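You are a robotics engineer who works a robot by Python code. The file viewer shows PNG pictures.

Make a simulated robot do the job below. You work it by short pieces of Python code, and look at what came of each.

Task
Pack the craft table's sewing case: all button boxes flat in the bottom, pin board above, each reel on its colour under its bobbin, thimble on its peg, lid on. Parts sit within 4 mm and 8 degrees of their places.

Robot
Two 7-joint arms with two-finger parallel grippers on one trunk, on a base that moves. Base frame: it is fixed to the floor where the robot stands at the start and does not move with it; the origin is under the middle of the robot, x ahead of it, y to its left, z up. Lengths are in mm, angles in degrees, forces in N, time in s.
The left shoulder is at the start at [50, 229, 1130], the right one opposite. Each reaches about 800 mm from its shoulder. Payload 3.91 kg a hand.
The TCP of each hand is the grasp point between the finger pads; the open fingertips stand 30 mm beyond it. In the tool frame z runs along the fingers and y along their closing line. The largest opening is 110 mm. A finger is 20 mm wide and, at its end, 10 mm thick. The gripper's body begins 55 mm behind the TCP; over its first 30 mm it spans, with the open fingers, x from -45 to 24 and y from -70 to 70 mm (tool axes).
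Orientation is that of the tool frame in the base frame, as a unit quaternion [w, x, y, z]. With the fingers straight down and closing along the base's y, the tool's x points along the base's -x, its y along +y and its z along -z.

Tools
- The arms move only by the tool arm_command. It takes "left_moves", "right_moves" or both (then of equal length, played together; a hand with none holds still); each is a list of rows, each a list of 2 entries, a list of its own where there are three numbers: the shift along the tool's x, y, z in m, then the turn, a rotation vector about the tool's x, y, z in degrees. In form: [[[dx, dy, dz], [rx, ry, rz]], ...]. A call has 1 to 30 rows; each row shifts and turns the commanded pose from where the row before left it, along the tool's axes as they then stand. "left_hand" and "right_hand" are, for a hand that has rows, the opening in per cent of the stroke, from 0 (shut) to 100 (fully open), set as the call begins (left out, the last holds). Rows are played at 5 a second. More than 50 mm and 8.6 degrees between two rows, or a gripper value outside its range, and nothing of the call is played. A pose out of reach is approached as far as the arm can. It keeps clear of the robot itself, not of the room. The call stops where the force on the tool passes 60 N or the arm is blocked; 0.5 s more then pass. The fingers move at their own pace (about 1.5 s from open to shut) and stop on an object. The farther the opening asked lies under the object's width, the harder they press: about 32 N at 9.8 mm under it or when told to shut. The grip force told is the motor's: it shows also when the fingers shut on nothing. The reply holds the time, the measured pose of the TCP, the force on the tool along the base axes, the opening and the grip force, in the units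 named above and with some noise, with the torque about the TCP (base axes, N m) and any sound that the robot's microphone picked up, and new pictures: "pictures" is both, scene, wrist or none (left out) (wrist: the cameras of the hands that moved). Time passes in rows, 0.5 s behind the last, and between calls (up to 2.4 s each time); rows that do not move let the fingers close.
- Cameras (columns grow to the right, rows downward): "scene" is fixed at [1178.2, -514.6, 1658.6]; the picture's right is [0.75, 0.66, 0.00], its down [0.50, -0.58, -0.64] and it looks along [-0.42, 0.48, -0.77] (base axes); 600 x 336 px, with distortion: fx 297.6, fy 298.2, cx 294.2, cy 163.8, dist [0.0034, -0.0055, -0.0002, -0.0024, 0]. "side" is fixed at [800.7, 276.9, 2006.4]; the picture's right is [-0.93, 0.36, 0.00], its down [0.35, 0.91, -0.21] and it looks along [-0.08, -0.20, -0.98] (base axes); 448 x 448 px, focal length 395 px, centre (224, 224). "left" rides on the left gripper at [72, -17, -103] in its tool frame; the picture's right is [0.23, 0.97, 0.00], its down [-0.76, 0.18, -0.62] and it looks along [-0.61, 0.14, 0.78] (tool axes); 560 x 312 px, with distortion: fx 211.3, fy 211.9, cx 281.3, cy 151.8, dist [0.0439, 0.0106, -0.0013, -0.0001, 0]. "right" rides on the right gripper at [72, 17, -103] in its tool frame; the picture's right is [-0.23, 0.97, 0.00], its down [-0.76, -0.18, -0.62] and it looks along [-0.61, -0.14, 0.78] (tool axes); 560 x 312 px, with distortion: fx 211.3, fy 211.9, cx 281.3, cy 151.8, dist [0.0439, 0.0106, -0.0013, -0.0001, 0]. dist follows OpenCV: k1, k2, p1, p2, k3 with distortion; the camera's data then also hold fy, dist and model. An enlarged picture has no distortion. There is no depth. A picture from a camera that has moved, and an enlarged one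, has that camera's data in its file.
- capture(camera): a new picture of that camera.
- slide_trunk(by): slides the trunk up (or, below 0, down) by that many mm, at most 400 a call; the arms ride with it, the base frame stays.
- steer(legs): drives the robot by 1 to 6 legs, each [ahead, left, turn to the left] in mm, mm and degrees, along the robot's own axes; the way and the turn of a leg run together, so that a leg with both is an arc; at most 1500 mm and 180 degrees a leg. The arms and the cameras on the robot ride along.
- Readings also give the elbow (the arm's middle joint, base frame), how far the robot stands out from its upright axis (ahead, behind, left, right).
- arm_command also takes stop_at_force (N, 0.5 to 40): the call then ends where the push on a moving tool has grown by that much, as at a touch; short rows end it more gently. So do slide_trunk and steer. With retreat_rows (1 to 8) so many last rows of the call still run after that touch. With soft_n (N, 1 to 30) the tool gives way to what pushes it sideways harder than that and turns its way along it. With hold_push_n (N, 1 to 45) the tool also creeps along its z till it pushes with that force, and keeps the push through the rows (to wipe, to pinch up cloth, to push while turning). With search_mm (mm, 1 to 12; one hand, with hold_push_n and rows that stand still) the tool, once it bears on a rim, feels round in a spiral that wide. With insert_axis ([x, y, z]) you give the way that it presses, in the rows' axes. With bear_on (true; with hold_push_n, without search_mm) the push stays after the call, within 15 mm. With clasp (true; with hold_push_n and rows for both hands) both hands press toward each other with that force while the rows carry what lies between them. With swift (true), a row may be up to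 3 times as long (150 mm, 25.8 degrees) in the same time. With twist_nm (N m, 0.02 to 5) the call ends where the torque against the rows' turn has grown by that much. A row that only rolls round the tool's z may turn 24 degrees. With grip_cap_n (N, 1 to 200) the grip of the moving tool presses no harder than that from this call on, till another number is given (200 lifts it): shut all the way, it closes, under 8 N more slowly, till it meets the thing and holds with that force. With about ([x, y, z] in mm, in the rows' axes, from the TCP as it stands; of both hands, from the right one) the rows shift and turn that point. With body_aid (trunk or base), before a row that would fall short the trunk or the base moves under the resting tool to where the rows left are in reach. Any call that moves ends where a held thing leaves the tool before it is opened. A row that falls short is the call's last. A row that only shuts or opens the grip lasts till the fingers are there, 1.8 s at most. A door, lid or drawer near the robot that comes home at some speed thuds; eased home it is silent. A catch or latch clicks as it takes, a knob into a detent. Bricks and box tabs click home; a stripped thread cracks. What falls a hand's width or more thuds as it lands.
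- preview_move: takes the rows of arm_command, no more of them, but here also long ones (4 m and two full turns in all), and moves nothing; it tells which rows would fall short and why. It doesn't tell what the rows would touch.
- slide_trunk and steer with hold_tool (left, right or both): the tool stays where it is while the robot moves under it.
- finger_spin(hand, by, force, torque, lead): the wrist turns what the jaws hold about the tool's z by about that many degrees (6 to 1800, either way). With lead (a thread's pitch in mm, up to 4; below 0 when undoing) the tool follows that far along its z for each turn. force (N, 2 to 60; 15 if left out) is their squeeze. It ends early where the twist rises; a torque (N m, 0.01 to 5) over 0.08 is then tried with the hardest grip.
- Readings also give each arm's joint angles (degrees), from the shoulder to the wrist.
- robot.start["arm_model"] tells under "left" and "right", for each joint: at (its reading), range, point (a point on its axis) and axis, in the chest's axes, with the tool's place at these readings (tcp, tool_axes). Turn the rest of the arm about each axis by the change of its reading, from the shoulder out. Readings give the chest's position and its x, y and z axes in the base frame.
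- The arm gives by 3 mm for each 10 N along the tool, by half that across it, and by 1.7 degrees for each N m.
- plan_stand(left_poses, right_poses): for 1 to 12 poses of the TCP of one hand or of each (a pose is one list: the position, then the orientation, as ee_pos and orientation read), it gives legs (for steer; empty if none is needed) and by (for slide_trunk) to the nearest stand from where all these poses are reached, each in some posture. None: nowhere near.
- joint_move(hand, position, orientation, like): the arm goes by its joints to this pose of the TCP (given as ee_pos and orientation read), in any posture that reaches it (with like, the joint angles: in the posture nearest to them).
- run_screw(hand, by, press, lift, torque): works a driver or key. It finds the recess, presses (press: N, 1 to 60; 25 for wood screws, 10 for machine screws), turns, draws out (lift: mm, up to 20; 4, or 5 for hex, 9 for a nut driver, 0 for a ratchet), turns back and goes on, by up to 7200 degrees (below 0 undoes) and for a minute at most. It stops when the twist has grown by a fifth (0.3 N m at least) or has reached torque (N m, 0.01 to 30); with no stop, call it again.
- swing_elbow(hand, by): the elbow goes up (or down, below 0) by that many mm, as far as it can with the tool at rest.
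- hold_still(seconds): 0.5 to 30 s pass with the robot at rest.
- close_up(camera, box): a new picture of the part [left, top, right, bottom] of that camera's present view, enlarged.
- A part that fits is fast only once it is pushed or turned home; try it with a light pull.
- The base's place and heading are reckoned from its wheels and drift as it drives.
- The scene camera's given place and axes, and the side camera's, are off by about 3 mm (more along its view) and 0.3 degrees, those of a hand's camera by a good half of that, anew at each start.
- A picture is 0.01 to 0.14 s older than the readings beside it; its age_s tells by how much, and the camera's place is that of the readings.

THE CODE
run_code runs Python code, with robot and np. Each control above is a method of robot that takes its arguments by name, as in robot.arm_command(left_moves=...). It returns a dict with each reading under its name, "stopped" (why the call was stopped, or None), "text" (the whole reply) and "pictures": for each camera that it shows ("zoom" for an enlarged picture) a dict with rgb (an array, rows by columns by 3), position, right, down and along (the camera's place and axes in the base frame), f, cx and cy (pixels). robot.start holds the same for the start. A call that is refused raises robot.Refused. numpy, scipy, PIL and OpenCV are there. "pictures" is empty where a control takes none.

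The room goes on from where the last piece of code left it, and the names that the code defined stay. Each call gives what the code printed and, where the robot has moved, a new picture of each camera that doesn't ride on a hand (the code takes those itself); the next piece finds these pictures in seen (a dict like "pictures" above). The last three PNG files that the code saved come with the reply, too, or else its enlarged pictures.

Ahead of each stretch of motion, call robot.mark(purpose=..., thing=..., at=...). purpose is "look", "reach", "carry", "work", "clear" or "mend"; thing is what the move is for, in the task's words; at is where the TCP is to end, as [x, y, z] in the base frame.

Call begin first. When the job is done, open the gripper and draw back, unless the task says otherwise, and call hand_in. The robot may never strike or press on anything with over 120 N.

Request:
begin()

```text
The code runs in /workdir/runs/start0.
t: 0.0
left_ee_pos: [370.7, 191.4, 1144.2]
left_orientation: [0.0, 0.0, 1.0, 0.0]
left_wrist_force: [-0.1, 0.2, 0.3]
left_wrist_torque: [0.01, -0.01, 0.02]
left_finger_gap: 109.9
left_finger_force: 0.1
left_joint angles: [105.7, 46.1, -69.3, 110.3, 113.3, -115.2, 71.6]
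left_elbow: [267.6, 437.7, 1198.0]
right_ee_pos: [326.2, -132.8, 1151.5]
right_orientation: [-0.001, -0.001, 1.0, 0.001]
right_wrist_force: [0.7, 0.0, -0.6]
right_wrist_torque: [0.0, 0.0, -0.01]
right_finger_gap: 110.3
right_finger_force: 0.3
right_joint angles: [104.9, 36.7, -63.5, 115.2, -61.7, 115.2, -92.1]
right_elbow: [299.1, -401.4, 1204.0]
trunk travel left (down, up): [-350.0, 153.0]
robot x, y, heading: [1.1, 0.1, 0.1]
stands out: [415.0, 295.0, 507.0, 469.0]
chest position: [0.6, -0.3, 1130.3]
chest axes: [[1.0, 0.0, 0.0], [0.0, 1.0, 0.0], [0.0, 0.0, 1.0]]
at 0 s; pictures: scene, side
```

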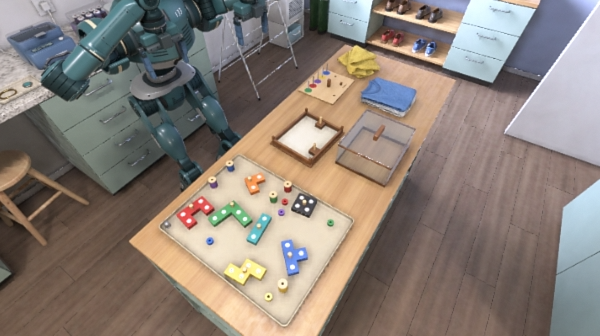

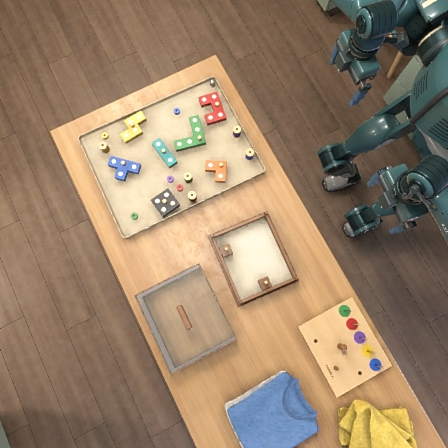

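```python
from PIL import Image
import cv2, os
print(robot.start.keys())
for k,v in robot.start['pictures'].items():
    print(k,{a:b for a,b in v.items() if a!='rgb'})
print(robot.start['arm_model'])
Z={}
def zoom(cam,box,name):
    r=robot.close_up(camera=cam,box=box)
    p=r['pictures']['zoom']; Z[name]=p
    Image.fromarray(p['rgb']).save(name+'.png')
    print(name,p['rgb'].shape,{a:b for a,b in p.items() if a!='rgb'})
    return p
zoom('side',[70,60,280,250],'s_tray')
zoom('side',[190,195,320,325],'s_case')
zoom('side',[285,285,405,405],'s_board')
```

```text
dict_keys(['stopped', 'text', 't', 'left_ee_pos', 'left_orientation', 'left_wrist_force', 'left_wrist_torque', 'left_finger_gap', 'left_finger_force', 'left_joint angles', 'left_elbow', 'right_ee_pos', 'right_orientation', 'right_wrist_force', 'right_wrist_torque', 'right_finger_gap', 'right_finger_force', 'right_joint angles', 'right_elbow', 'trunk travel left (down, up)', 'robot x, y, heading', 'stands out', 'chest position', 'chest axes', 'pictures', 'arm_model'])
scene {'position': array([1178.2, -514.6, 1658.6]), 'right': array([0.7547, 0.6561, 0.    ]), 'down': array([ 0.5038, -0.5794, -0.6407]), 'along': array([-0.4203,  0.4835, -0.7678]), 'f': 297.6, 'cx': 294.2, 'cy': 163.8, 'fy': 298.2, 'dist': array([ 0.0034, -0.0055, -0.0002, -0.0024,  0.    ]), 'model': 'radial', 'age_s': 0.107}
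right {'position': array([ 251.5, -116.6, 1255.6]), 'right': array([ 2.277e-01,  9.738e-01, -1.000e-04]), 'down': array([ 0.7622, -0.1782,  0.6224]), 'along': array([ 0.606 , -0.1417, -0.7827]), 'f': 211.3, 'cx': 281.3, 'cy': 151.8, 'fy': 211.9, 'dist': array([ 0.0439,  0.0106, -0.0013, -0.0001,  0.    ]), 'model': 'radial', 'age_s': 0.045}
left {'position': array([ 297.9,  172.7, 1245.9]), 'right': array([-0.2287,  0.9734, -0.0012]), 'down': array([0.7604, 0.1795, 0.6241]), 'along': array([ 0.6078,  0.1418, -0.7813]), 'f': 211.3, 'cx': 281.3, 'cy': 151.8, 'fy': 211.9, 'dist': array([ 0.0439,  0.0106, -0.0013, -0.0001,  0.    ]), 'model': 'radial', 'age_s': 0.028}
side {'position': array([ 800.7,  276.9, 2006.4]), 'right': array([-0.9346,  0.3557,  0.    ]), 'down': array([ 0.3477,  0.9134, -0.2119]), 'along': array([-0.0754, -0.198 , -0.9773]), 'f': 394.6, 'cx': 224.0, 'cy': 224.0, 'age_s': 0.122}
{'left': {'at': [105.74, 46.06, -69.27, 110.29, 113.32, -115.17, 71.61], 'range': [[-66.0, 170.0], [-23.0, 147.0], [-147.0, 147.0], [2.0, 144.0], [-164.0, 164.0], [-115.0, 115.0], [-172.0, 172.0]], 'point': [[50.0, 164.6, 0.0], [50.0, 229.0, 0.0], [112.1, 296.0, 17.5], [268.1, 439.3, 68.8], [311.9, 365.9, 116.8], [370.4, 190.8, 203.7], [370.3, 190.7, 148.7]], 'axis': [[0.0, -1.0, 0.0], [-0.2712, 0.0, 0.9625], [-0.6679, -0.7201, -0.1882], [0.499, -0.2457, -0.831], [-0.2864, 0.8584, -0.4257], [-0.9486, -0.3163, 0.0003], [0.0001, 0.0005, 1.0]], 'slides': [False, False, False, False, False, False, False], 'tcp': [370.3, 190.7, 13.7], 'tool_axes': [[-1.0, -0.0009, 0.0001], [-0.0009, 1.0, -0.0005], [-0.0001, -0.0005, -1.0]]}, 'right': {'at': [104.9, 36.72, -63.54, 115.24, -61.72, 115.16, -92.11], 'range': [[-66.0, 170.0], [-23.0, 147.0], [-147.0, 147.0], [2.0, 144.0], [-164.0, 164.0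], [-115.0, 115.0], [-172.0, 172.0]], 'point': [[50.0, -164.6, 0.0], [50.0, -229.0, 0.0], [122.0, -284.6, 19.2], [298.2, -400.0, 75.2], [318.9, -317.9, 124.7], [325.8, -133.5, 211.7], [325.9, -133.4, 156.7]], 'axis': [[0.0, -1.0, 0.0], [0.2571, 0.0, -0.9664], [0.7746, -0.5979, 0.2061], [-0.4876, -0.3572, 0.7967], [0.034, 0.904, 0.4261], [-0.9993, 0.0377, -0.0001], [0.0002, 0.001, -1.0]], 'slides': [False, False, False, False, False, False, False], 'tcp': [325.9, -133.3, 21.7], 'tool_axes': [[-1.0, 0.0008, -0.0002], [0.0008, 1.0, 0.001], [0.0002, 0.001, -1.0]]}}
s_tray (448, 448, 3) {'position': array([ 800.7,  276.9, 2006.4]), 'right': array([-0.9346,  0.3557,  0.    ]), 'down': array([ 0.3477,  0.9134, -0.2119]), 'along': array([-0.0754, -0.198 , -0.9773]), 'f': 841.7, 'cx': 328.5, 'cy': 371.2, 'age_s': 0.122}
s_case (448, 448, 3) {'position': array([ 800.7,  276.9, 2006.4]), 'right': array([-0.9346,  0.3557,  0.    ]), 'down': array([ 0.3477,  0.9134, -0.2119]), 'along': array([-0.0754, -0.198 , -0.9773]), 'f': 1359.7, 'cx': 117.2, 'cy': 99.9, 'age_s': 0.122}
s_board (448, 448, 3) {'position': array([ 800.7,  276.9, 2006.4]), 'right': array([-0.9346,  0.3557,  0.    ]), 'down': array([ 0.3477,  0.9134, -0.2119]), 'along': array([-0.0754, -0.198 , -0.9773]), 'f': 1473.0, 'cx': -227.7, 'cy': -227.7, 'age_s': 0.122}
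at 0 s; pictures: s_tray.png, s_case.png, s_board.png
```

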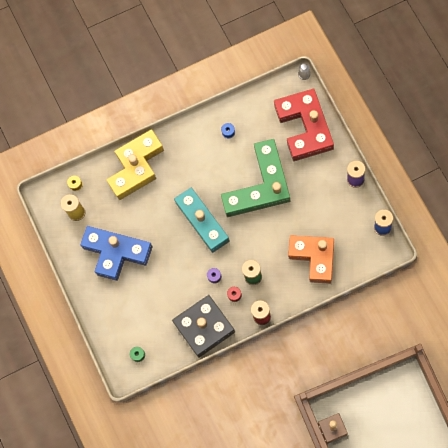

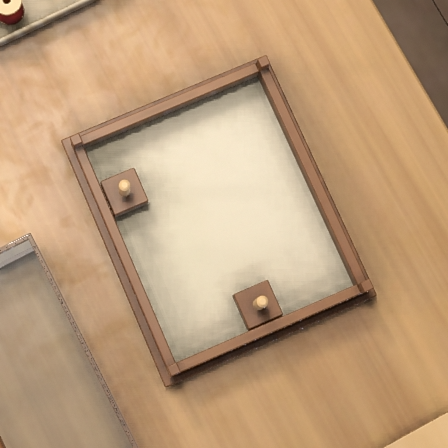

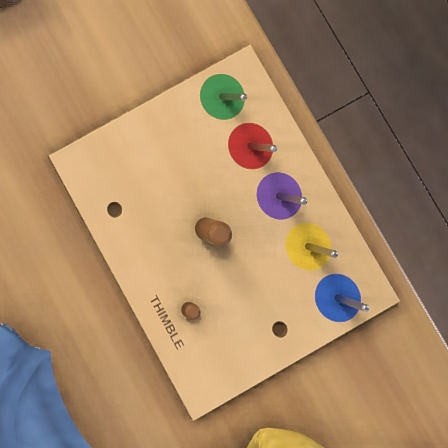

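```python
zoom('scene',[150,145,365,335],'c_tray')
zoom('scene',[262,95,422,195],'c_case')
zoom('scene',[290,55,365,110],'c_board')
```

```text
c_tray (332, 600, 3) {'position': array([1178.2, -514.6, 1658.6]), 'right': array([0.7547, 0.6561, 0.    ]), 'down': array([ 0.5038, -0.5794, -0.6407]), 'along': array([-0.4203,  0.4835, -0.7678]), 'f': 520.3, 'cx': 363.2, 'cy': 32.8, 'age_s': 0.107}
c_case (332, 600, 3) {'position': array([1178.2, -514.6, 1658.6]), 'right': array([0.7547, 0.6561, 0.    ]), 'down': array([ 0.5038, -0.5794, -0.6407]), 'along': array([-0.4203,  0.4835, -0.7678]), 'f': 987.7, 'cx': 140.6, 'cy': 228.2, 'age_s': 0.107}
c_board (332, 600, 3) {'position': array([1178.2, -514.6, 1658.6]), 'right': array([0.7547, 0.6561, 0.    ]), 'down': array([ 0.5038, -0.5794, -0.6407]), 'along': array([-0.4203,  0.4835, -0.7678]), 'f': 1796.0, 'cx': 98.4, 'cy': 655.6, 'age_s': 0.107}
at 0 s; pictures: c_tray.png, c_case.png, c_board.png
```

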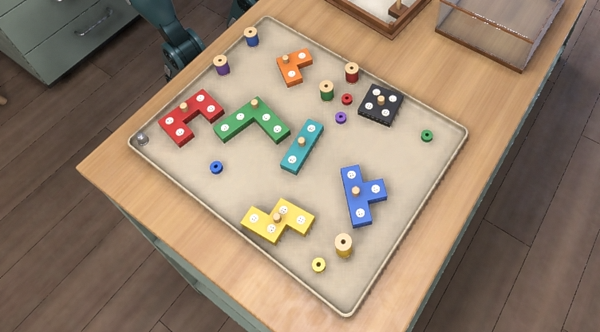

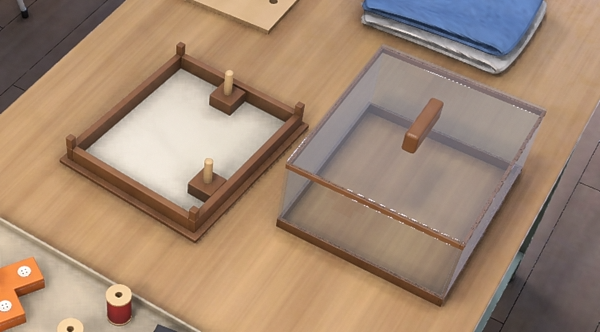

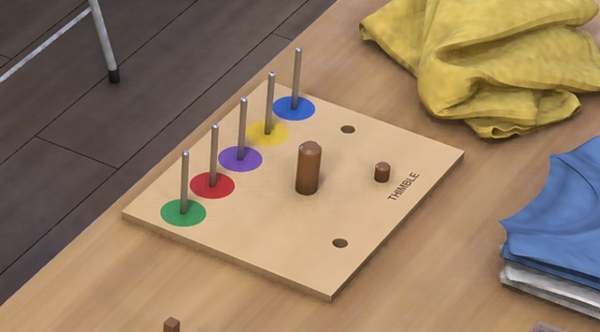

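```python
def mosaic(cam, box, S=6):
    # build an undistorted pinhole mosaic at S times
    base=robot.start['pictures'][cam]
    H,W=base['rgb'].shape[:2]
    tw,th=W/S,H/S
    l,t,r,b=box
    out=np.zeros((int((b-t)*S),int((r-l)*S),3),np.float32); wt=np.zeros(out.shape[:2],np.float32)
    f=base['f']*S; cx=(base['cx']-l)*S; cy=(base['cy']-t)*S
    xs=np.arange(l,r-tw*0.1,tw*0.88); ys=np.arange(t,b-th*0.1,th*0.88)
    n=0
    for y in ys:
        for x in xs:
            x0=min(x,W-tw); y0=min(y,H-th)
            p=robot.close_up(camera=cam,box=[float(x0),float(y0),float(x0+tw),float(y0+th)])['pictures']['zoom']; n+=1
            s=f/p['f']
            M=np.array([[s,0,cx-s*p['cx']],[0,s,cy-s*p['cy']]])
            im=cv2.warpAffine(p['rgb'].astype(np.float32),M,(out.shape[1],out.shape[0]),flags=cv2.INTER_CUBIC)
            m=np.zeros(p['rgb'].shape[:2],np.float32); m[3:-3,3:-3]=1
            w=cv2.warpAffine(m,M,(out.shape[1],out.shape[0]))
            out+=im*w[...,None]; wt+=w
    out=(out/np.maximum(wt,1e-6)[...,None]).clip(0,255).astype(np.uint8)
    d={k:base[k] for k in ['position','right','down','along']}; d.update(f=f,cx=cx,cy=cy,rgb=out)
    print(n,'tiles',out.shape)
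    return d
import time; t0=time.time()
MS=mosaic('side',[70,65,400,405])
print(time.time()-t0)
MC=mosaic('scene',[150,55,425,335])
print(time.time()-t0)
Image.fromarray(MS['rgb']).save('MS.png'); Image.fromarray(MC['rgb']).save('MC.png')
```

```text
30 tiles (2040, 1980, 3)
33.40979766845703
24 tiles (1680, 1650, 3)
60.256726026535034
at 0 s; pictures: MC.png
```

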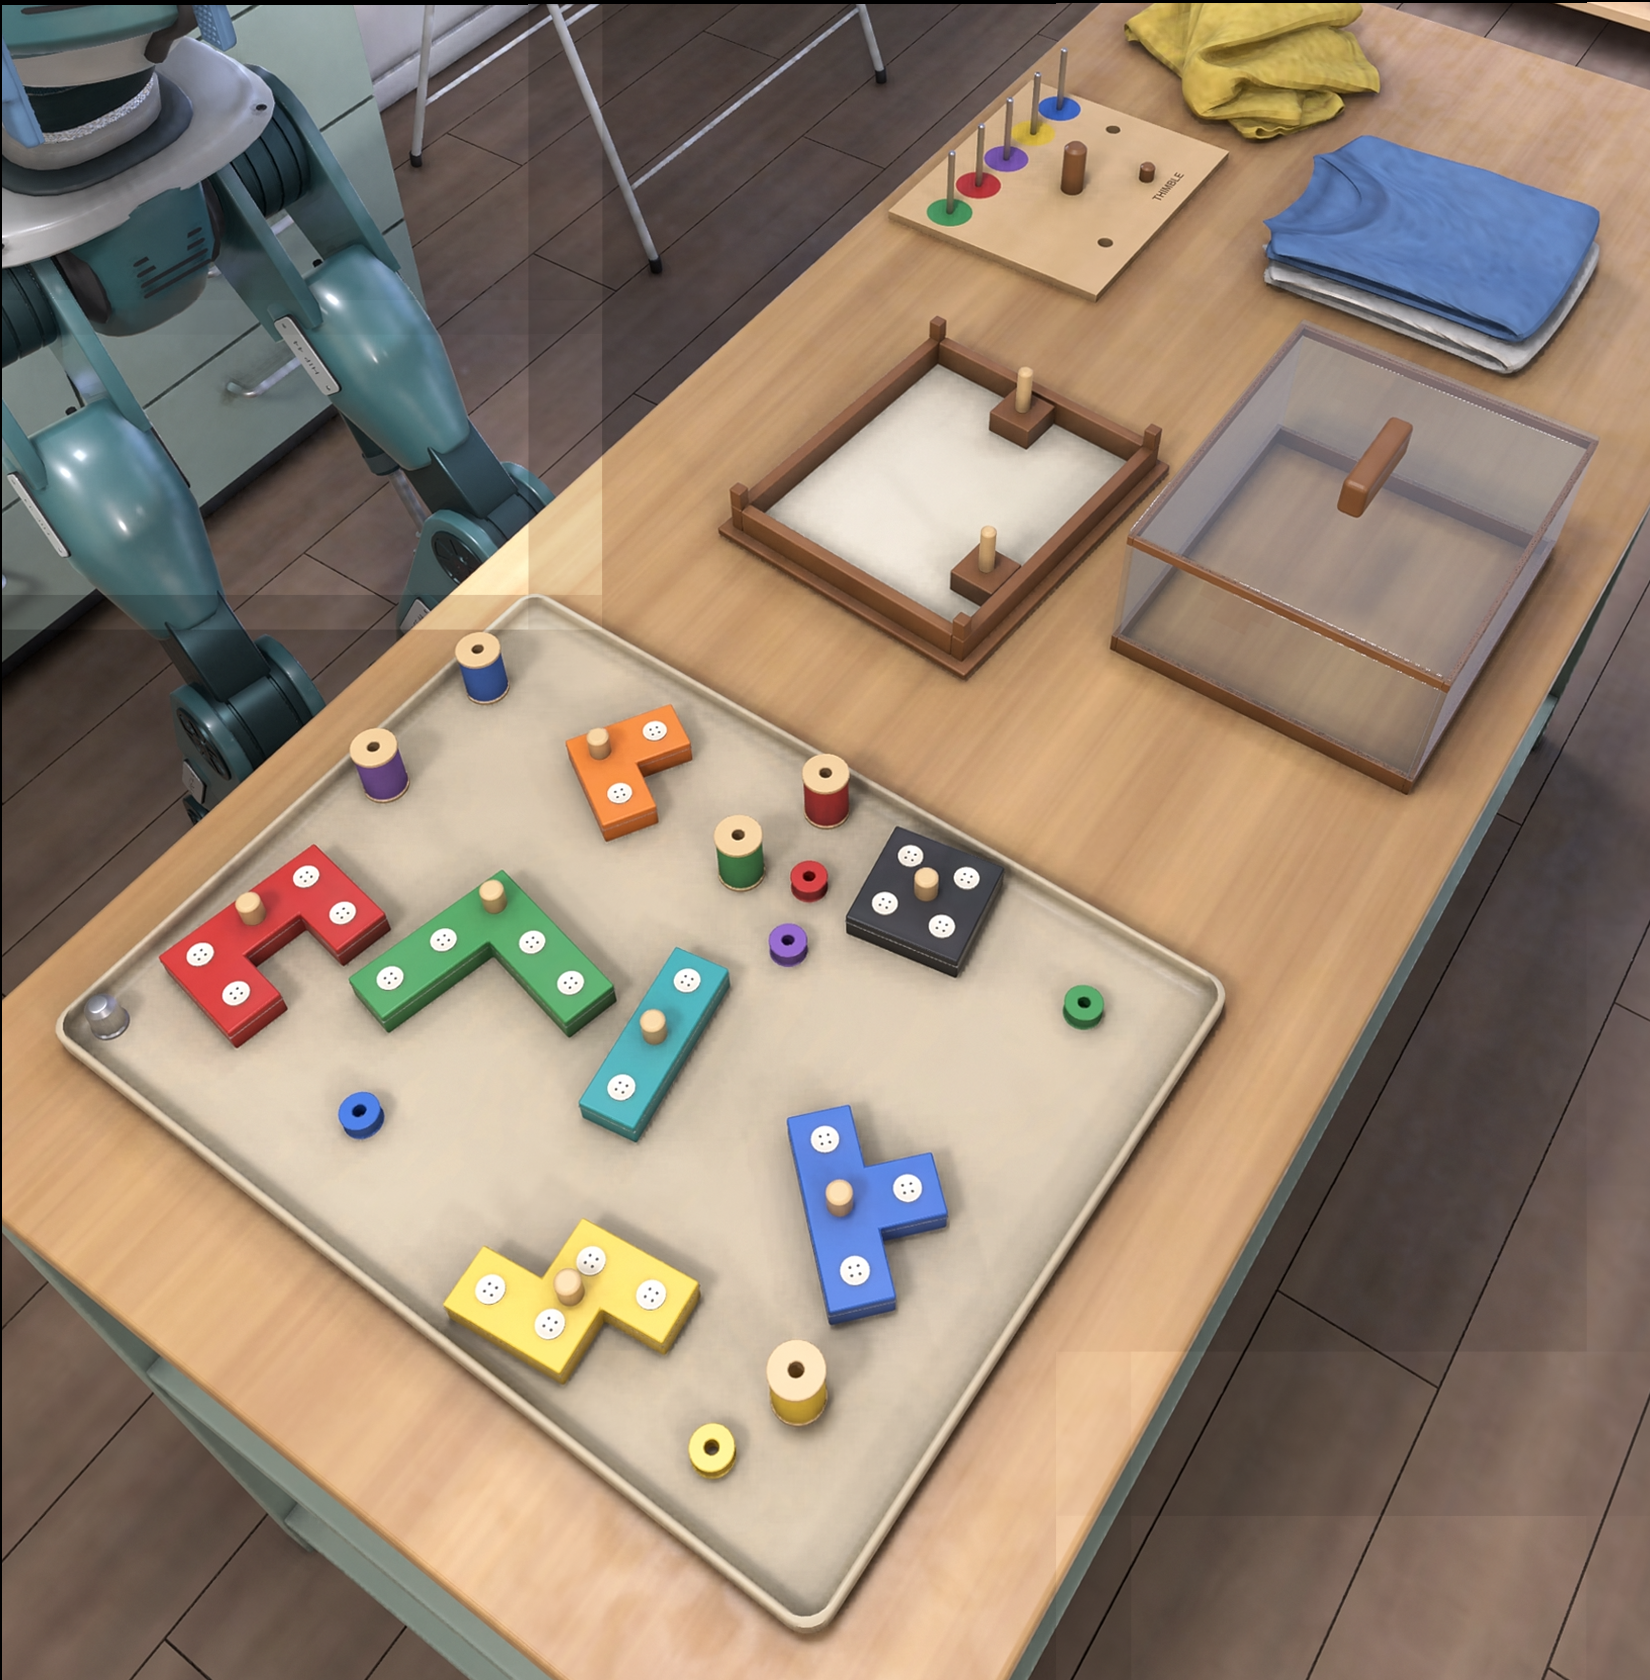

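View /workdir/runs/start0/MS.png

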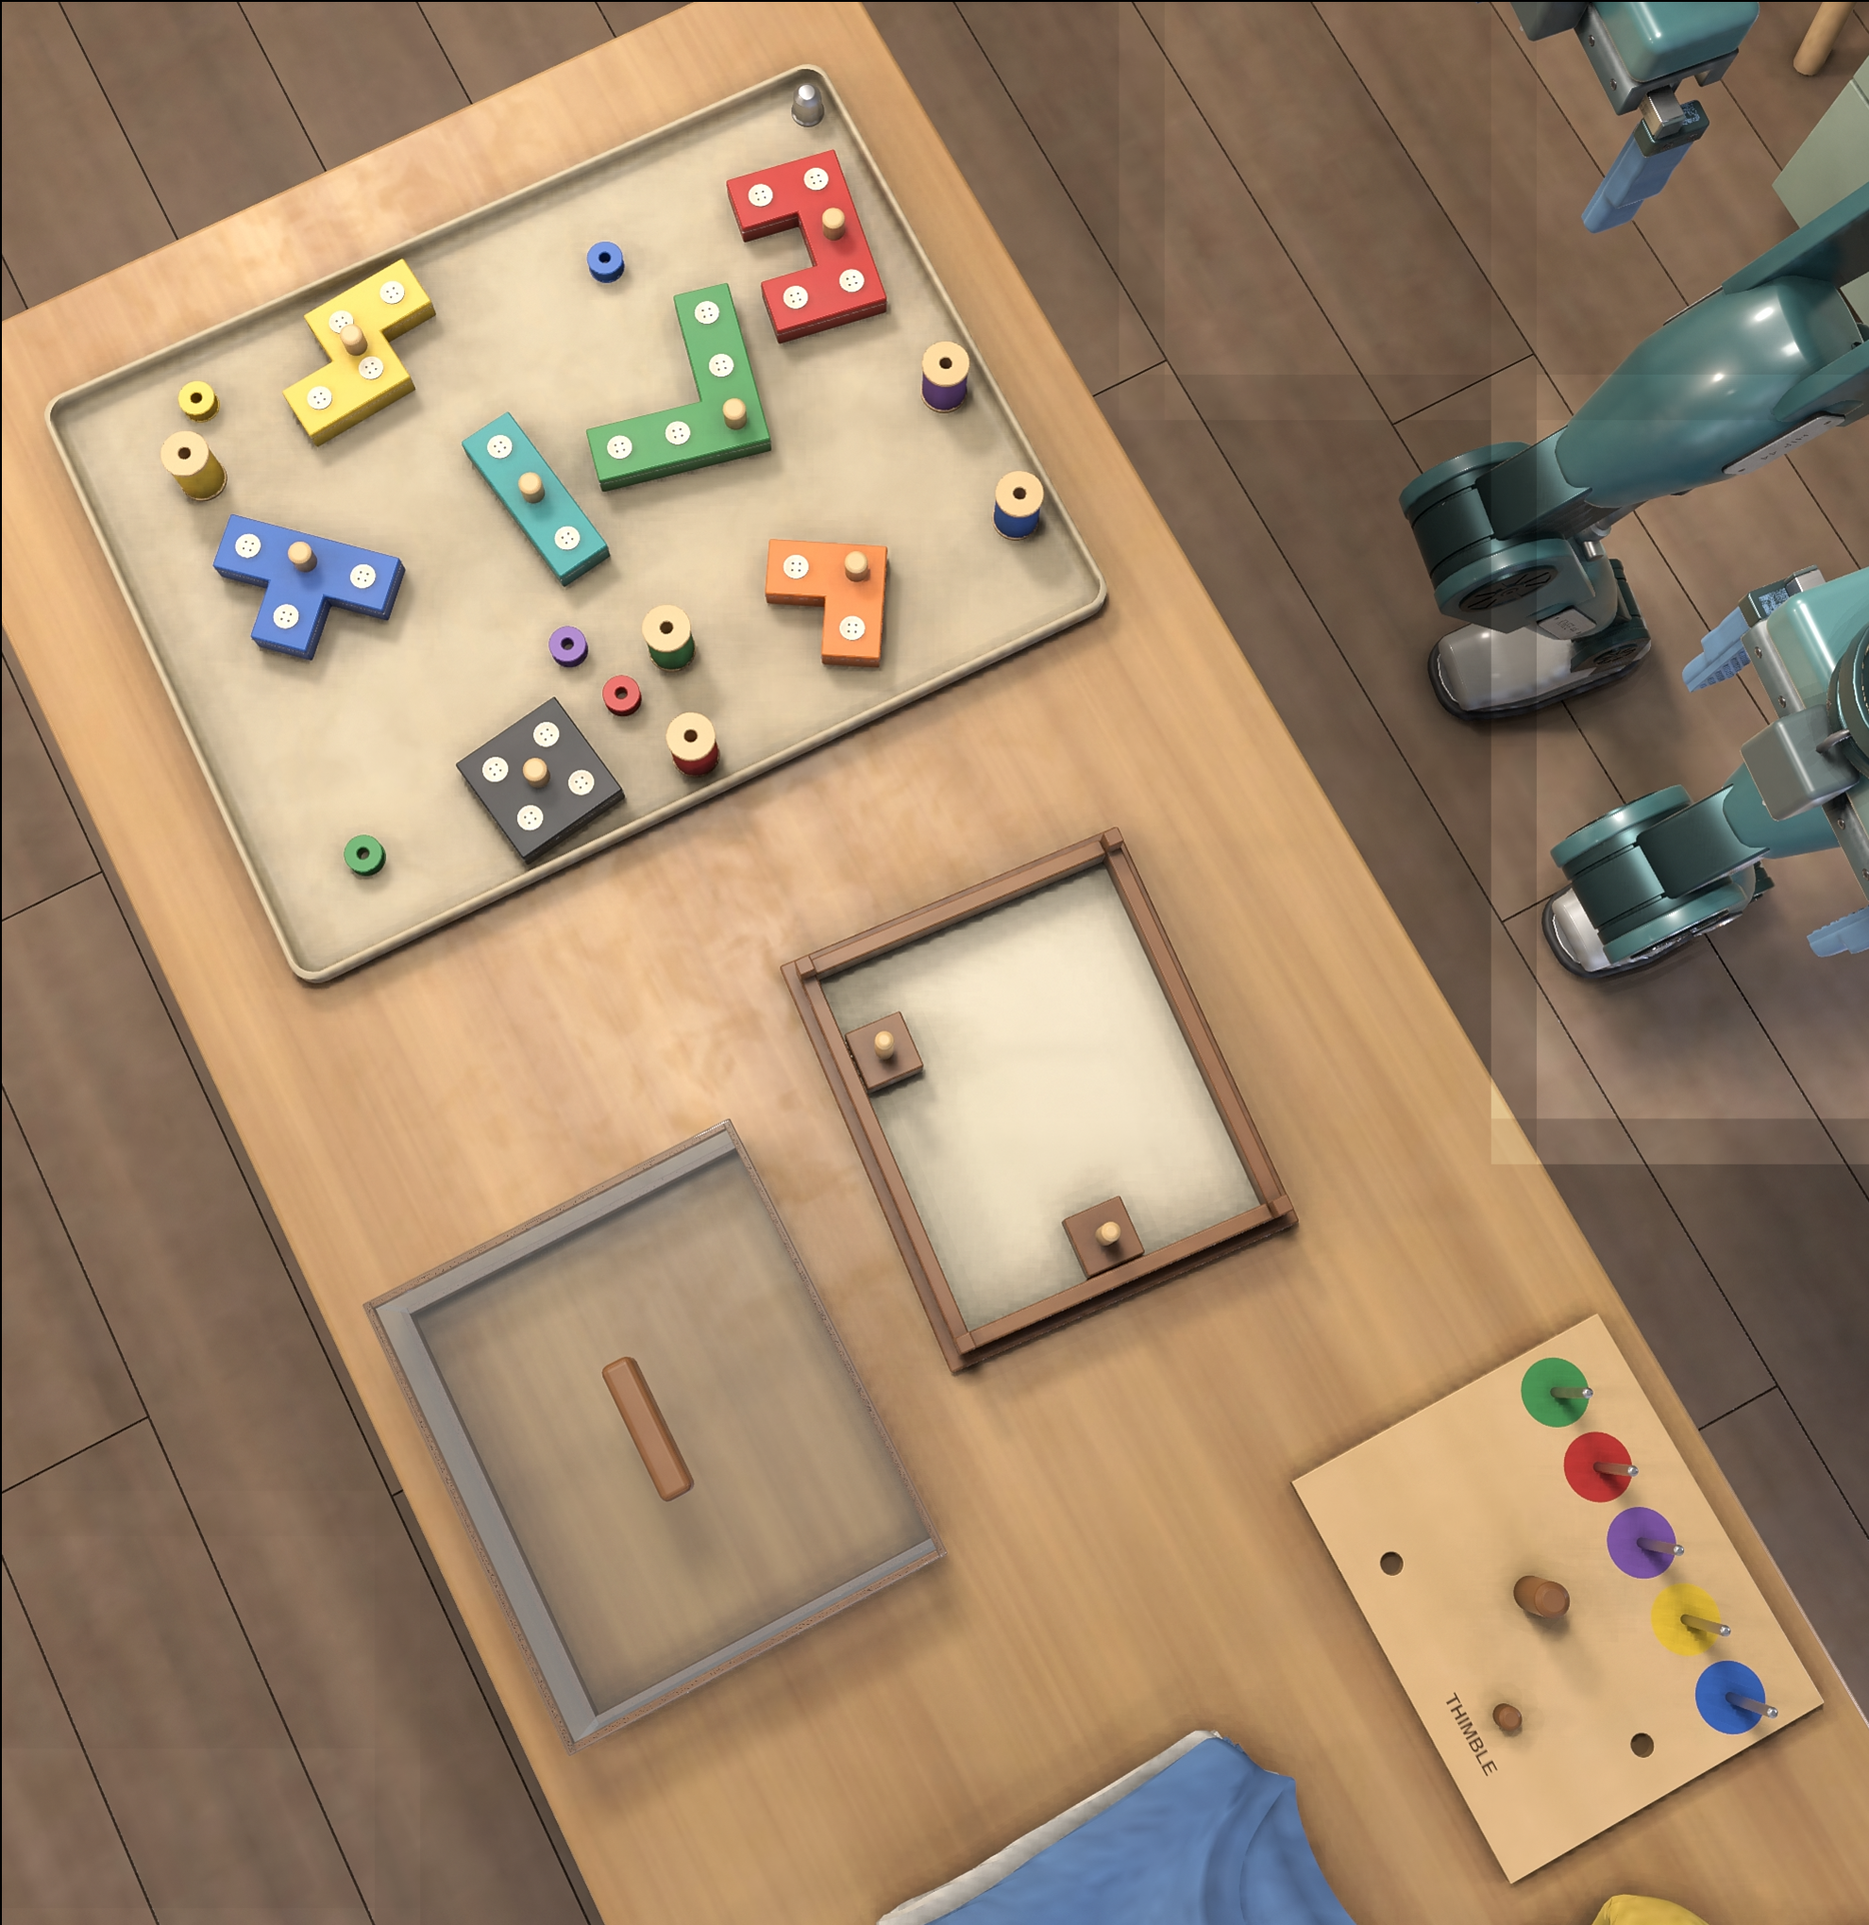

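```python
from scipy import ndimage as ndi
from scipy.optimize import least_squares
from scipy.spatial.transform import Rotation as Rot
np.set_printoptions(precision=2,suppress=True,linewidth=160)
def camR(c):
    R=np.array([c['right'],c['down'],c['along']],float)
    u,s,vt=np.linalg.svd(R); return u@vt
def proj(c,P):
    P=np.asarray(P,float); q=(P-c['position'])@camR(c).T
    x=q[...,0]/q[...,2]; y=q[...,1]/q[...,2]
    if 'dist' in c:
        k1,k2,p1,p2,k3=c['dist']; r2=x*x+y*y; g=1+k1*r2+k2*r2*r2+k3*r2**3
        x,y=x*g+2*p1*x*y+p2*(r2+2*x*x), y*g+p1*(r2+2*y*y)+2*p2*x*y
    return np.stack([c['f']*x+c['cx']-0.5,c.get('fy',c['f'])*y+c['cy']-0.5],-1)
def ray(c,uv):
    uv=np.asarray(uv,float)
    d=np.stack([(uv[...,0]+.5-c['cx'])/c['f'],(uv[...,1]+.5-c['cy'])/c.get('fy',c['f']),np.ones(uv.shape[:-1])],-1)@camR(c)
    return d/np.linalg.norm(d,axis=-1,keepdims=True)
def onz(c,uv,z):
    d=ray(c,uv); t=(z-c['position'][2])/d[...,2]
    return c['position']+d*t[...,None]
def tri(obs):
    A=np.zeros((3,3)); b=np.zeros(3)
    for c,uv in obs:
        d=ray(c,uv); M=np.eye(3)-np.outer(d,d); A+=M; b+=M@c['position']
    P=np.linalg.solve(A,b)
    e=[np.linalg.norm(np.cross(P-c['position'],ray(c,uv))) for c,uv in obs]
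    return P,np.array(e)
def blob(c,uv,rad,mode='white',tol=None):
    im=c['rgb'].astype(np.float32); u,v=int(round(uv[0])),int(round(uv[1]))
    w=im[v-rad:v+rad+1,u-rad:u+rad+1]
    if mode=='white':
        g=w.min(2); 
        hi=np.percentile(g[rad-6:rad+7,rad-6:rad+7],80); lo=np.median(np.r_[g[0],g[-1],g[:,0],g[:,-1]])
        m=g>(hi*0.62+lo*0.38)
    elif mode=='dark':
        g=w.max(2); lo=np.percentile(g[rad-3:rad+4,rad-3:rad+4],50); 
        yy,xx=np.mgrid[-rad:rad+1,-rad:rad+1]; rr=np.hypot(xx,yy)
        hi=np.median(g[(rr>rad-2)&(rr<=rad)]); m=(g<(hi*0.62+lo*0.38))&(rr<=rad)
    m=ndi.binary_fill_holes(m); m=ndi.binary_opening(m,iterations=2)
    lab,n=ndi.label(m); l=lab[rad,rad]
    ys,xs=np.nonzero(lab==l)
    return np.array([xs.mean()+u-rad,ys.mean()+v-rad]),len(xs)
k=1980/1902
btn={ 'red':[((773,198),(236,993)),((830,182),(200,954)),((866,286),(306,876)),((809,302),(342,913))],
 'green':[((719,318),(390,978)),((733,372),(443,940)),((689,440),(532,942)),((630,455),(570,983))],
 'yellow':[((398,297),(490,1289)),((377,374),(591,1260)),((324,405),(651,1295))],
 'teal':[((508,454),(621,1087)),((577,547),(687,980))],
 'blue':[((252,555),(855,1270)),((369,586),(825,1139)),((290,627),(907,1188))],
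 'orange':[((809,576),(619,793)),((867,639),(654,731))],
 'black':[((555,747),(884,903)),((591,796),(910,856)),((539,832),(966,878)),((503,783),(941,926))]}
OB={}
for n,l in btn.items():
    for i,(a,b) in enumerate(l):
        ua,na=blob(MS,np.array(a)*k,20); ub,nb=blob(MC,b,20)
        OB[f'{n}{i}']=(ua,ub)
        P,e=tri([(MS,ua),(MC,ub)]); print(n,i,na,nb,P,e)
holes={'r_blue':((1037,502),(477,649)),'r_purple':((962,369),(373,747)),'r_green':((678,638),(738,835)),'r_red':((702,749),(825,773)),'r_yellow':((187,461),(796,1370)),
'b_blue':((615,262),(359,1111)),'b_purple':((577,655),(788,941)),'b_green':((369,869),(1084,1002)),'b_red':((632,705),(808,877)),'b_yellow':((199,405),(711,1447)),
'h1':((1416,1591),(1105,243)),'h2':((1671,1776),(1113,129))}
for n,(a,b) in holes.items():
    ua,na=blob(MS,np.array(a)*k,18 if n[0]=='h' else 13,'dark'); ub,nb=blob(MC,b,13,'dark')
    OB[n]=(ua,ub); P,e=tri([(MS,ua),(MC,ub)]); print(n,na,nb,P,e)
```

```text
red 0 458 483 [ 620.36 -380.75  817.98] [0.34 0.34]
red 1 460 460 [ 586.26 -379.12  817.76] [0.33 0.33]
red 2 468 426 [ 589.68 -311.07  818.01] [0.23 0.23]
red 3 480 437 [ 623.76 -312.67  818.21] [0.32 0.32]
green 0 466 468 [ 675.12 -321.67  818.6 ] [0.37 0.37]
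green 1 481 448 [ 678.6  -287.77  818.76] [0.36 0.36]
green 2 489 440 [ 716.04 -257.36  819.2 ] [0.38 0.38]
green 3 490 473 [ 749.93 -260.77  819.4 ] [0.45 0.45]
yellow 0 456 657 [ 841.08 -397.65  819.26] [0.82 0.82]
yellow 1 453 537 [ 867.   -356.47  820.44] [0.82 0.82]
yellow 2 469 656 [ 900.37 -349.79  819.91] [0.84 0.84]
teal 0 499 544 [ 813.66 -285.14  819.63] [0.64 0.64]
teal 1 509 479 [ 795.82 -219.47  819.85] [0.46 0.46]
blue 0 519 662 [ 965.42 -278.43  820.71] [0.82 0.82]
blue 1 522 580 [ 910.59 -238.37  820.47] [0.78 0.78]
blue 2 530 603 [ 958.1  -230.94  820.82] [0.82 0.82]
orange 0 504 366 [ 681.1  -157.94  819.45] [0.18 0.18]
orange 1 516 338 [ 664.23 -112.92  819.41] [0.05 0.05]
black 0 545 444 [ 844.33 -114.75  820.76] [0.38 0.38]
black 1 551 407 [835.27 -81.92 820.9 ] [0.27 0.27]
black 2 554 427 [868.06 -72.87 820.94] [0.35 0.35]
black 3 552 459 [ 877.12 -105.63  820.99] [0.45 0.45]
r_blue 142 87 [ 551.12 -147.79  837.  ] [0.01 0.01]
r_purple 134 106 [ 561.2  -235.46  836.68] [0.06 0.06]
r_green 149 112 [ 761.99 -142.94  838.65] [0.29 0.29]
r_red 155 106 [770.4  -80.04 838.78] [0.2 0.2]
r_yellow 138 216 [ 979.66 -334.76  838.96] [0.93 0.93]
b_blue 116 139 [ 718.28 -379.33  810.66] [0.57 0.57]
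b_purple 138 116 [ 816.36 -163.09  812.21] [0.43 0.43]
b_green 145 122 [960.94 -88.56 813.49] [0.56 0.56]
b_red 141 105 [ 797.66 -125.19  812.43] [0.39 0.39]
b_yellow 111 193 [ 967.43 -378.96  812.1 ] [0.99 0.99]
h1 499 118 [580.7  456.61 803.74] [1.07 1.07]
h2 518 96 [496.79 583.46 803.12] [1.42 1.42]
at 0 s; pictures: none, as the robot has not moved
```

```python
def adj(c,p):
    d=dict(c); R=camR(c)@Rot.from_rotvec(np.radians(p[3:6])).as_matrix().T
    d['position']=np.asarray(c['position'])+p[:3]; d['right'],d['down'],d['along']=R
    return d
names=list(OB.keys())
def grp(n): return 1 if n.startswith('r_') else 2 if n.startswith('b_') else 3 if n[0]=='h' else 0
bad={'yellow0','yellow1'}
names=[n for n in names if n not in bad]
P0=np.array([tri([(MS,OB[n][0]),(MC,OB[n][1])])[0] for n in names])
G=np.array([grp(n) for n in names])
ua=np.array([OB[n][0] for n in names]); ub=np.array([OB[n][1] for n in names])
def res(x):
    a=adj(MS,x[:6]); b=adj(MC,x[6:12]); z=x[12:16]; P=np.c_[x[16:].reshape(-1,2),z[G]]
    return np.r_[((proj(a,P)-ua)/0.3).ravel(),((proj(b,P)-ub)/0.3).ravel(),x[0:3]/2.5,x[3:6]/0.2,x[6:9]/2.5,x[9:12]/0.2]
x0=np.r_[np.zeros(12),[820,838,812,803],P0[:,:2].ravel()]
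s=least_squares(res,x0); print(s.x[:16], np.sqrt(np.mean(s.fun[:-12]**2))*0.3)
dS,dC=s.x[:6],s.x[6:12]
S=adj(MS,dS); C=adj(MC,dC)
PT={n:np.r_[p,s.x[12+g]] for n,p,g in zip(names,s.x[16:].reshape(-1,2),G)}
for n in names: print(n,PT[n])
for a,b in [('red0','red1'),('red1','red2'),('green0','green1'),('green2','green3'),('teal0','teal1'),('blue0','blue1'),('black0','black1'),('black1','black2'),('h1','h2')]:
    print(a,b,np.linalg.norm(PT[a]-PT[b]))
def ortho(c,x0,x1,y0,y1,z,s=4,grid=10,name=None):
    # picture: up = +x, left = +y
    xs=x1-(np.arange(int((x1-x0)*s))+.5)/s; ys=y1-(np.arange(int((y1-y0)*s))+.5)/s
    X,Y=np.meshgrid(xs,ys,indexing='ij'); uv=proj(c,np.stack([X,Y,np.full_like(X,z)],-1)).astype(np.float32)
    im=cv2.remap(c['rgb'],uv[...,0],uv[...,1],cv2.INTER_CUBIC)
    if grid:
        o=im.copy()
        for x in np.arange(np.ceil(x0/grid)*grid,x1,grid):
            r=int((x1-x)*s); cv2.line(o,(0,r),(o.shape[1],r),(0,255,255),1)
        for y in np.arange(np.ceil(y0/grid)*grid,y1,grid):
            r=int((y1-y)*s); cv2.line(o,(r,0),(r,o.shape[0]),(0,255,255),1)
        im=cv2.addWeighted(im,0.75,o,0.25,0)
        for x in np.arange(np.ceil(x0/grid)*grid,x1,grid): cv2.putText(im,'%d'%x,(0,int((x1-x)*s)),0,0.4,(0,0,0),1)
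        for y in np.arange(np.ceil(y0/grid)*grid,y1,grid): cv2.putText(im,'%d'%y,(int((y1-y)*s),10),0,0.4,(0,0,0),1)
    if name: Image.fromarray(im).save(name)
    return im
ortho(S,470,1080,-470,650,815,s=1.6,grid=50,name='top.png');
```

```text
[  0.24  -0.18   0.68  -0.04   0.07   0.15  -0.24   0.19  -0.68   0.01   0.2   -0.13 824.42 842.81 816.49 807.97] 0.05939345661462905
red0 [ 621.35 -379.79  824.42]
red1 [ 587.46 -378.12  824.42]
red2 [ 590.73 -310.44  824.42]
red3 [ 624.61 -312.07  824.42]
green0 [ 675.64 -321.08  824.42]
green1 [ 679.05 -287.35  824.42]
green2 [ 716.22 -257.1   824.42]
green3 [ 749.93 -260.52  824.42]
yellow2 [ 899.8  -349.27  824.42]
teal0 [ 813.41 -284.83  824.42]
teal1 [ 795.56 -219.4   824.42]
blue0 [ 964.52 -278.24  824.42]
blue1 [ 909.88 -238.29  824.42]
blue2 [ 957.22 -230.89  824.42]
orange0 [ 681.27 -158.05  824.42]
orange1 [ 664.45 -113.17  824.42]
black0 [ 843.73 -115.01  824.42]
black1 [834.66 -82.25 824.42]
black2 [867.35 -73.22 824.42]
black3 [ 876.4  -105.9   824.42]
r_blue [ 552.06 -147.88  842.81]
r_purple [ 562.29 -235.17  842.81]
r_green [ 761.77 -143.12  842.81]
r_red [770.1  -80.39 842.81]
r_yellow [ 978.8  -334.38  842.81]
b_blue [ 718.64 -378.49  816.49]
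b_purple [ 815.93 -163.21  816.49]
b_green [959.95 -88.86 816.49]
b_red [ 797.23 -125.42  816.49]
b_yellow [ 966.58 -378.36  816.49]
h1 [580.64 454.91 807.97]
h2 [497.13 581.15 807.97]
red0 red1 33.923017567664985
red1 red2 67.76153325415189
green0 green1 33.91037571659034
green2 green3 33.887839746970485
teal0 teal1 67.81857502033874
blue0 blue1 67.693500711601
black0 black1 33.98657285628349
black1 black2 33.90796436789158
h1 h2 151.36733291913356
at 0 s; pictures: top.png
```

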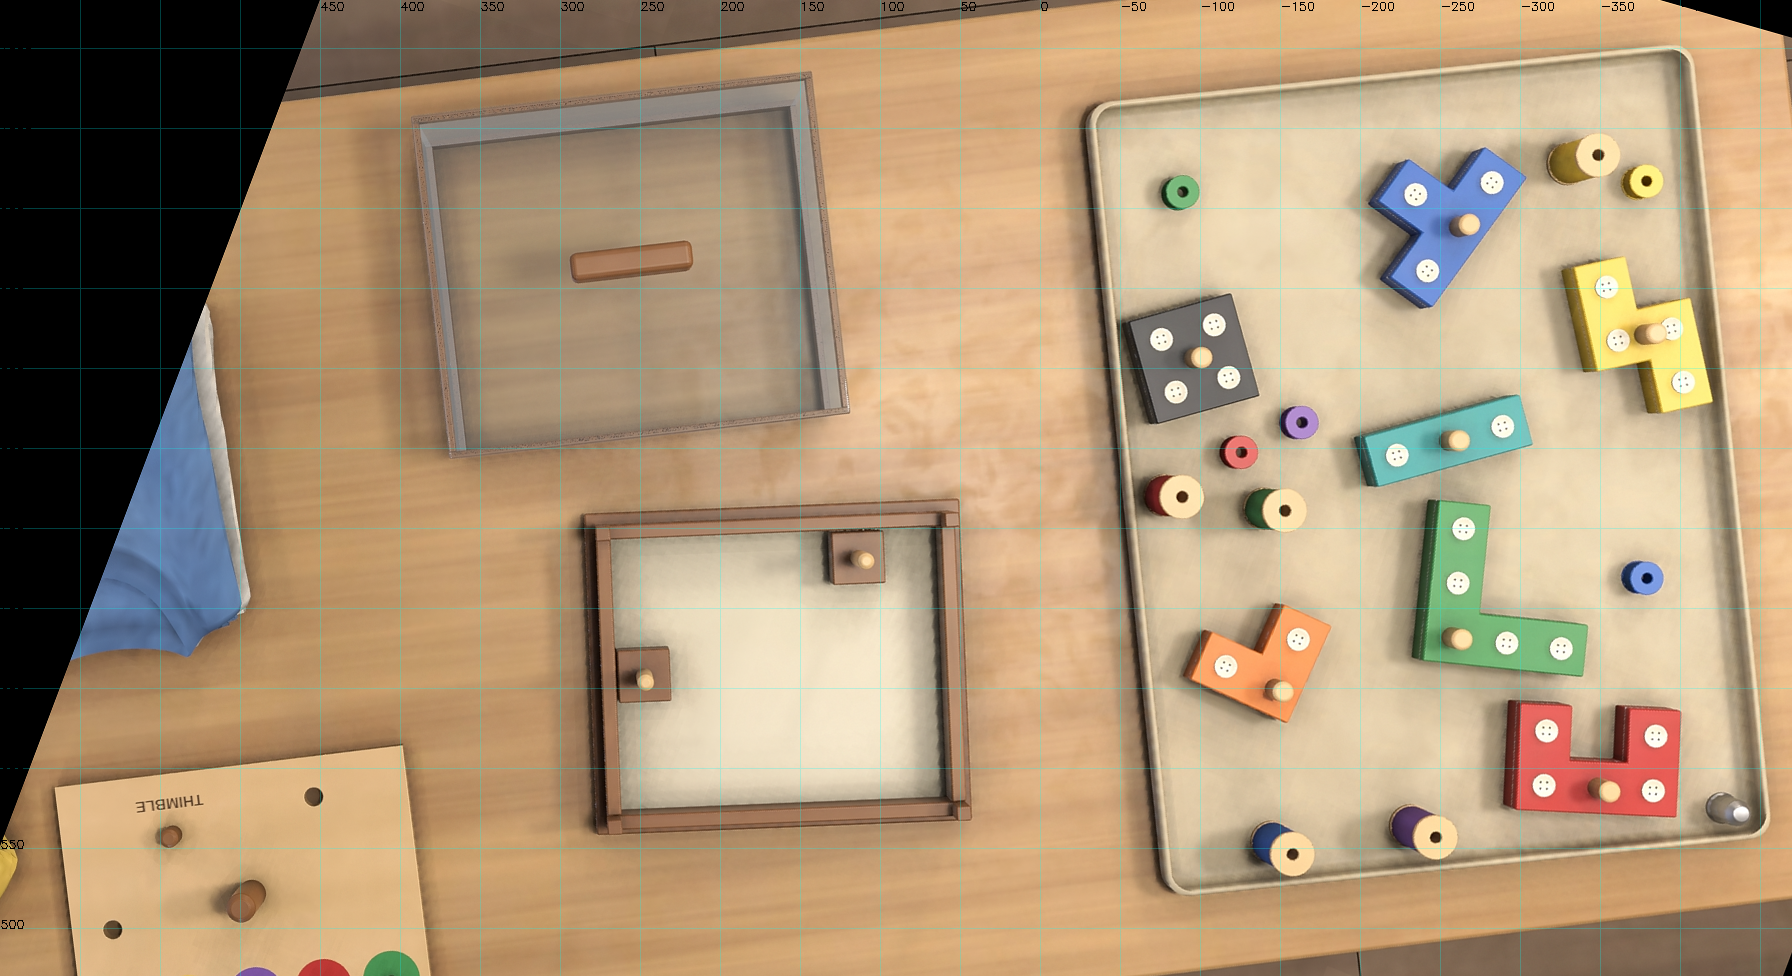

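```python
shapes={'red':[(0,0),(0,2),(1,0),(1,1),(1,2)],'green':[(0,0),(1,0),(2,0),(2,1),(2,2)],'yellow':[(0,0),(1,0),(1,1),(2,1)],
'blue':[(0,1),(1,0),(1,1),(1,2)],'teal':[(0,0),(0,1),(0,2)],'orange':[(0,0),(1,0),(1,1)],'black':[(0,0),(0,1),(1,0),(1,1)]}
def rots(c):
    out=[]
    for k in range(4):
        m=min(c); n=tuple(sorted((a-m[0],b-m[1]) for a,b in c))
        if n not in out: out.append(n)
        c=[(-b,a) for a,b in c]
    return out
sols=[]
def solve(g,left):
    free=[(r,c) for r in range(5) for c in range(6) if (r,c) not in g]
    if not free: sols.append(dict(g)); return
    r,c=free[0]
    for n in left:
        for o in rots(shapes[n]):
            cs=[(r+a,c+b) for a,b in o]
            if all(x in free for x in cs):
                solve({**g,**{x:n for x in cs}},[m for m in left if m!=n])
solve({(0,4):'#',(2,0):'#'},list(shapes))
for g in sols:
    print('\n'.join(' '.join('%-6s'%g[(r,c)] for c in range(6)) for r in range(5)),'\n')
for nm,uv,z in [('edge',(878,5),800),('edge',(1900,1745),800),('far',(2,640),800),('far',(618,1955),800),('end',(5,325),800),('end',(700,3),800),('toeR',(1455,680),20),('toeL',(1570,935),20)]:
    print(nm,onz(S,np.array(uv)*1980/1902,z))
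zoom('scene',[60,0,330,200],'c_robot'); zoom('side',[260,0,448,260],'s_robot'); zoom('scene',[90,130,420,336],'c_tab')
```

```text
green  green  green  red    #      red   
orange orange green  red    red    red   
#      orange green  yellow yellow blue  
black  black  yellow yellow blue   blue  
black  black  teal   teal   teal   blue   

edge [ 516.02 -490.12  800.  ]
edge [380.91 610.57 800.  ]
far [1113.23 -290.82  800.  ]
far [1016.99  475.38  800.  ]
end [1059.04 -474.11  800.  ]
end [ 614.69 -528.75  800.  ]
toeR [  82.04 -151.13   20.  ]
toeL [ 82.06 103.68  20.  ]
c_robot (332, 600, 3) {'position': array([1178.2, -514.6, 1658.6]), 'right': array([0.75, 0.66, 0.  ]), 'down': array([ 0.5 , -0.58, -0.64]), 'along': array([-0.42,  0.48, -0.77]), 'f': 495.1, 'cx': 463.7, 'cy': 271.7, 'age_s': 0.107}
s_robot (448, 448, 3) {'position': array([ 800.7,  276.9, 2006.4]), 'right': array([-0.93,  0.36,  0.  ]), 'down': array([ 0.35,  0.91, -0.21]), 'along': array([-0.08, -0.2 , -0.98]), 'f': 679.8, 'cx': 62.0, 'cy': 386.0, 'age_s': 0.122}
c_tab (332, 600, 3) {'position': array([1178.2, -514.6, 1658.6]), 'right': array([0.75, 0.66, 0.  ]), 'down': array([ 0.5 , -0.58, -0.64]), 'along': array([-0.42,  0.48, -0.77]), 'f': 479.5, 'cx': 361.7, 'cy': 54.3, 'age_s': 0.107}
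at 0 s; pictures: c_robot.png, s_robot.png, c_tab.png
```

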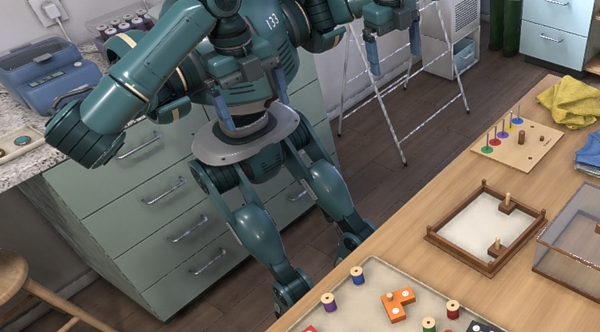

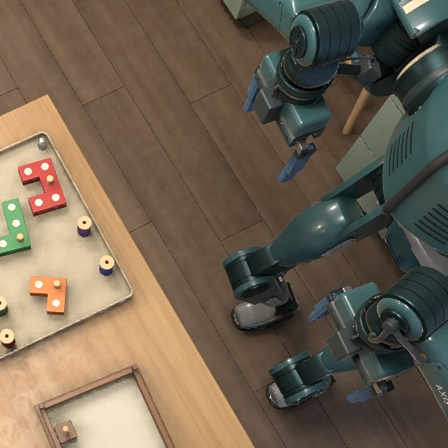

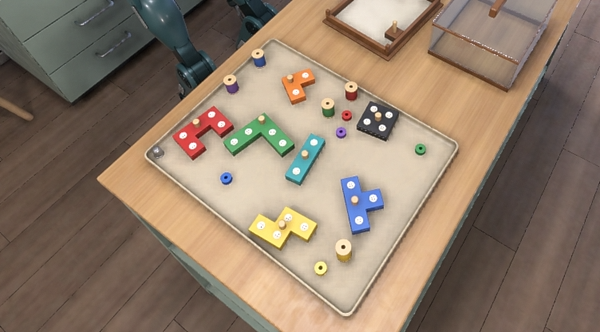

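```python
k=1980/1902
def T(a,b): 
    P,e=tri([(S,np.array(a)*k),(C,np.array(b,float))]); return P,round(e[0],2)
print('kneeR',T((1510,545),(245,715)),'kneeL',T((1670,890),(480,540)))
pts={'peg1top':((899,1059),(989,532)),'peg2top':((1129,1255),(1026,372)),
'cpost_nr':((1133,851),(739,489)),'cpost_fr':((821,981),(961,621)),'cpost_fl':((981,1365),(1153,430)),'cpost_nl':((1305,1226),(938,322)),
'base_fr':((795,985),(965,675)),'base_nr':((1138,843),(719,527)),'base_fl':((971,1398),(1168,467)),
'post1_a':((916,1030),(951,573)),'post2_a':((1139,1218),(990,413)),'post2_b':((1081,1242),(1026,431)),
'pinG':((1616,1418),(952,153)),'pinR':((1662,1497),(982,126)),'pinP':((1708,1577),(1010,99)),'pinY':((1756,1660),(1037,74)),'pinB':((1803,1742),(1064,50)),
'cG':((1582,1417),(949,211)),'cR':((1626,1493),(978,184)),'cP':((1670,1571),(1006,158)),'cB':((1760,1728),(1059,108)),
'bknob':((1579,1629),(1075,147)),'tpeg':((1536,1750),(1148,166)),
'bd_a':((1315,1509),(1096,294)),'bd_b':((1626,1338),(889,211)),'bd_c':((1538,1917),(1228,152)),
'lid_nr':((742,1139),(1128,537)),'lid_fr':((370,1329),(1450,684)),'lid_fl':((579,1787),(1599,441)),'lid_nl':((963,1582),(1301,323)),
'lidh_r':((628,1388),(1355,483)),'lidh_l':((688,1520),(1401,423)),
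'thimble':((821,93),(101,1003)),
'k_red':((848,223),(248,902)),'k_green':((747,416),(491,891)),'k_yellow':((357,341),(568,1281)),'k_teal':((539,491),(652,1021)),'k_blue':((304,562),(839,1192)),'k_orange':((871,572),(598,738)),'k_black':((544,782),(926,878)),
'tray_nl':((1124,612),(535,596)),'tray_fl':((312,995),(1221,992))}
for n,(a,b) in pts.items(): print(n,*T(a,b))
def crop(c,box,s,name=None):
    l,t,r,b=box; im=cv2.resize(c['rgb'][t:b,l:r],None,fx=s,fy=s,interpolation=cv2.INTER_CUBIC)
    if name: Image.fromarray(im).save(name)
    return im
crop(C,(700,300,1190,700),3,'a.png');
tiles=[crop(C,(u-60,v-60,u+60,v+60),4) for u,v in [(106,1015),(797,1385),(711,1450),(839,1197),(482,668),(360,1113)]]
Image.fromarray(np.vstack([np.hstack(tiles[:3]),np.hstack(tiles[3:])])).save('b.png')
crop(C,(870,30,1250,320),4,'c.png');
```

```text
kneeR (array([ 149.4 , -145.05,  436.74]), np.float64(4.39)) kneeL (array([144.47, 130.62, 432.23]), np.float64(7.4))
peg1top [732.4  114.87 858.51] 0.14
peg2top [659.42 247.99 858.7 ] 0.29
cpost_nr [576.79  52.64 841.97] 0.32
cpost_fr [755.15  59.62 839.92] 0.53
cpost_fl [747.9  272.32 842.51] 0.13
cpost_nl [568.33 265.87 841.48] 0.16
base_fr [767.53  50.45 806.49] 0.4
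base_nr [565.65  42.61 806.98] 0.13
base_fl [756.82 285.86 804.06] 0.12
post1_a [716.59  98.71 823.16] 0.31
post2_a [643.48 231.5  823.73] 0.06
post2_b [675.4  231.93 825.73] 1.0
pinG [465.91 406.59 862.  ] 0.15
pinR [460.95 448.96 862.21] 0.45
pinP [456.04 490.72 863.36] 0.21
pinY [450.21 533.82 862.41] 0.1
pinB [445.46 575.75 862.42] 0.09
cG [466.41 405.72 809.63] 0.21
cR [461.17 448.38 809.37] 0.03
cP [456.07 491.28 808.83] 0.14
cB [445.85 576.06 808.73] 0.12
bknob [519.76 493.6  846.13] 0.39
tpeg [557.22 543.54 819.5 ] 0.13
bd_a [612.67 399.6  808.22] 0.11
bd_b [428.11 377.73 807.05] 0.22
bd_c [585.68 618.18 806.44] 0.08
lid_nr [820.45 130.72 901.64] 0.13
lid_fr [1017.71  153.62  902.88] 0.11
lid_fl [991.89 384.52 902.3 ] 0.14
lid_nl [794.11 362.23 901.77] 0.28
lidh_r [908.75 224.76 932.3 ] 0.32
lidh_l [902.45 290.07 929.34] 0.18
thimble [ 574.04 -430.32  827.35] 0.97
k_red [ 589.05 -343.92  836.35] 0.03
k_green [ 682.49 -253.89  836.17] 0.21
k_yellow [ 870.48 -372.53  836.93] 0.13
k_teal [ 804.41 -252.37  836.77] 0.13
k_blue [ 937.38 -258.29  837.33] 0.0
k_orange [ 650.56 -144.13  835.91] 0.38
k_black [855.49 -94.44 837.03] 0.27
tray_nl [524.27 -81.36 813.24] 0.34
tray_fl [1010.5   -34.44  812.41] 0.26
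at 0 s; pictures: a.png, b.png, c.png
```

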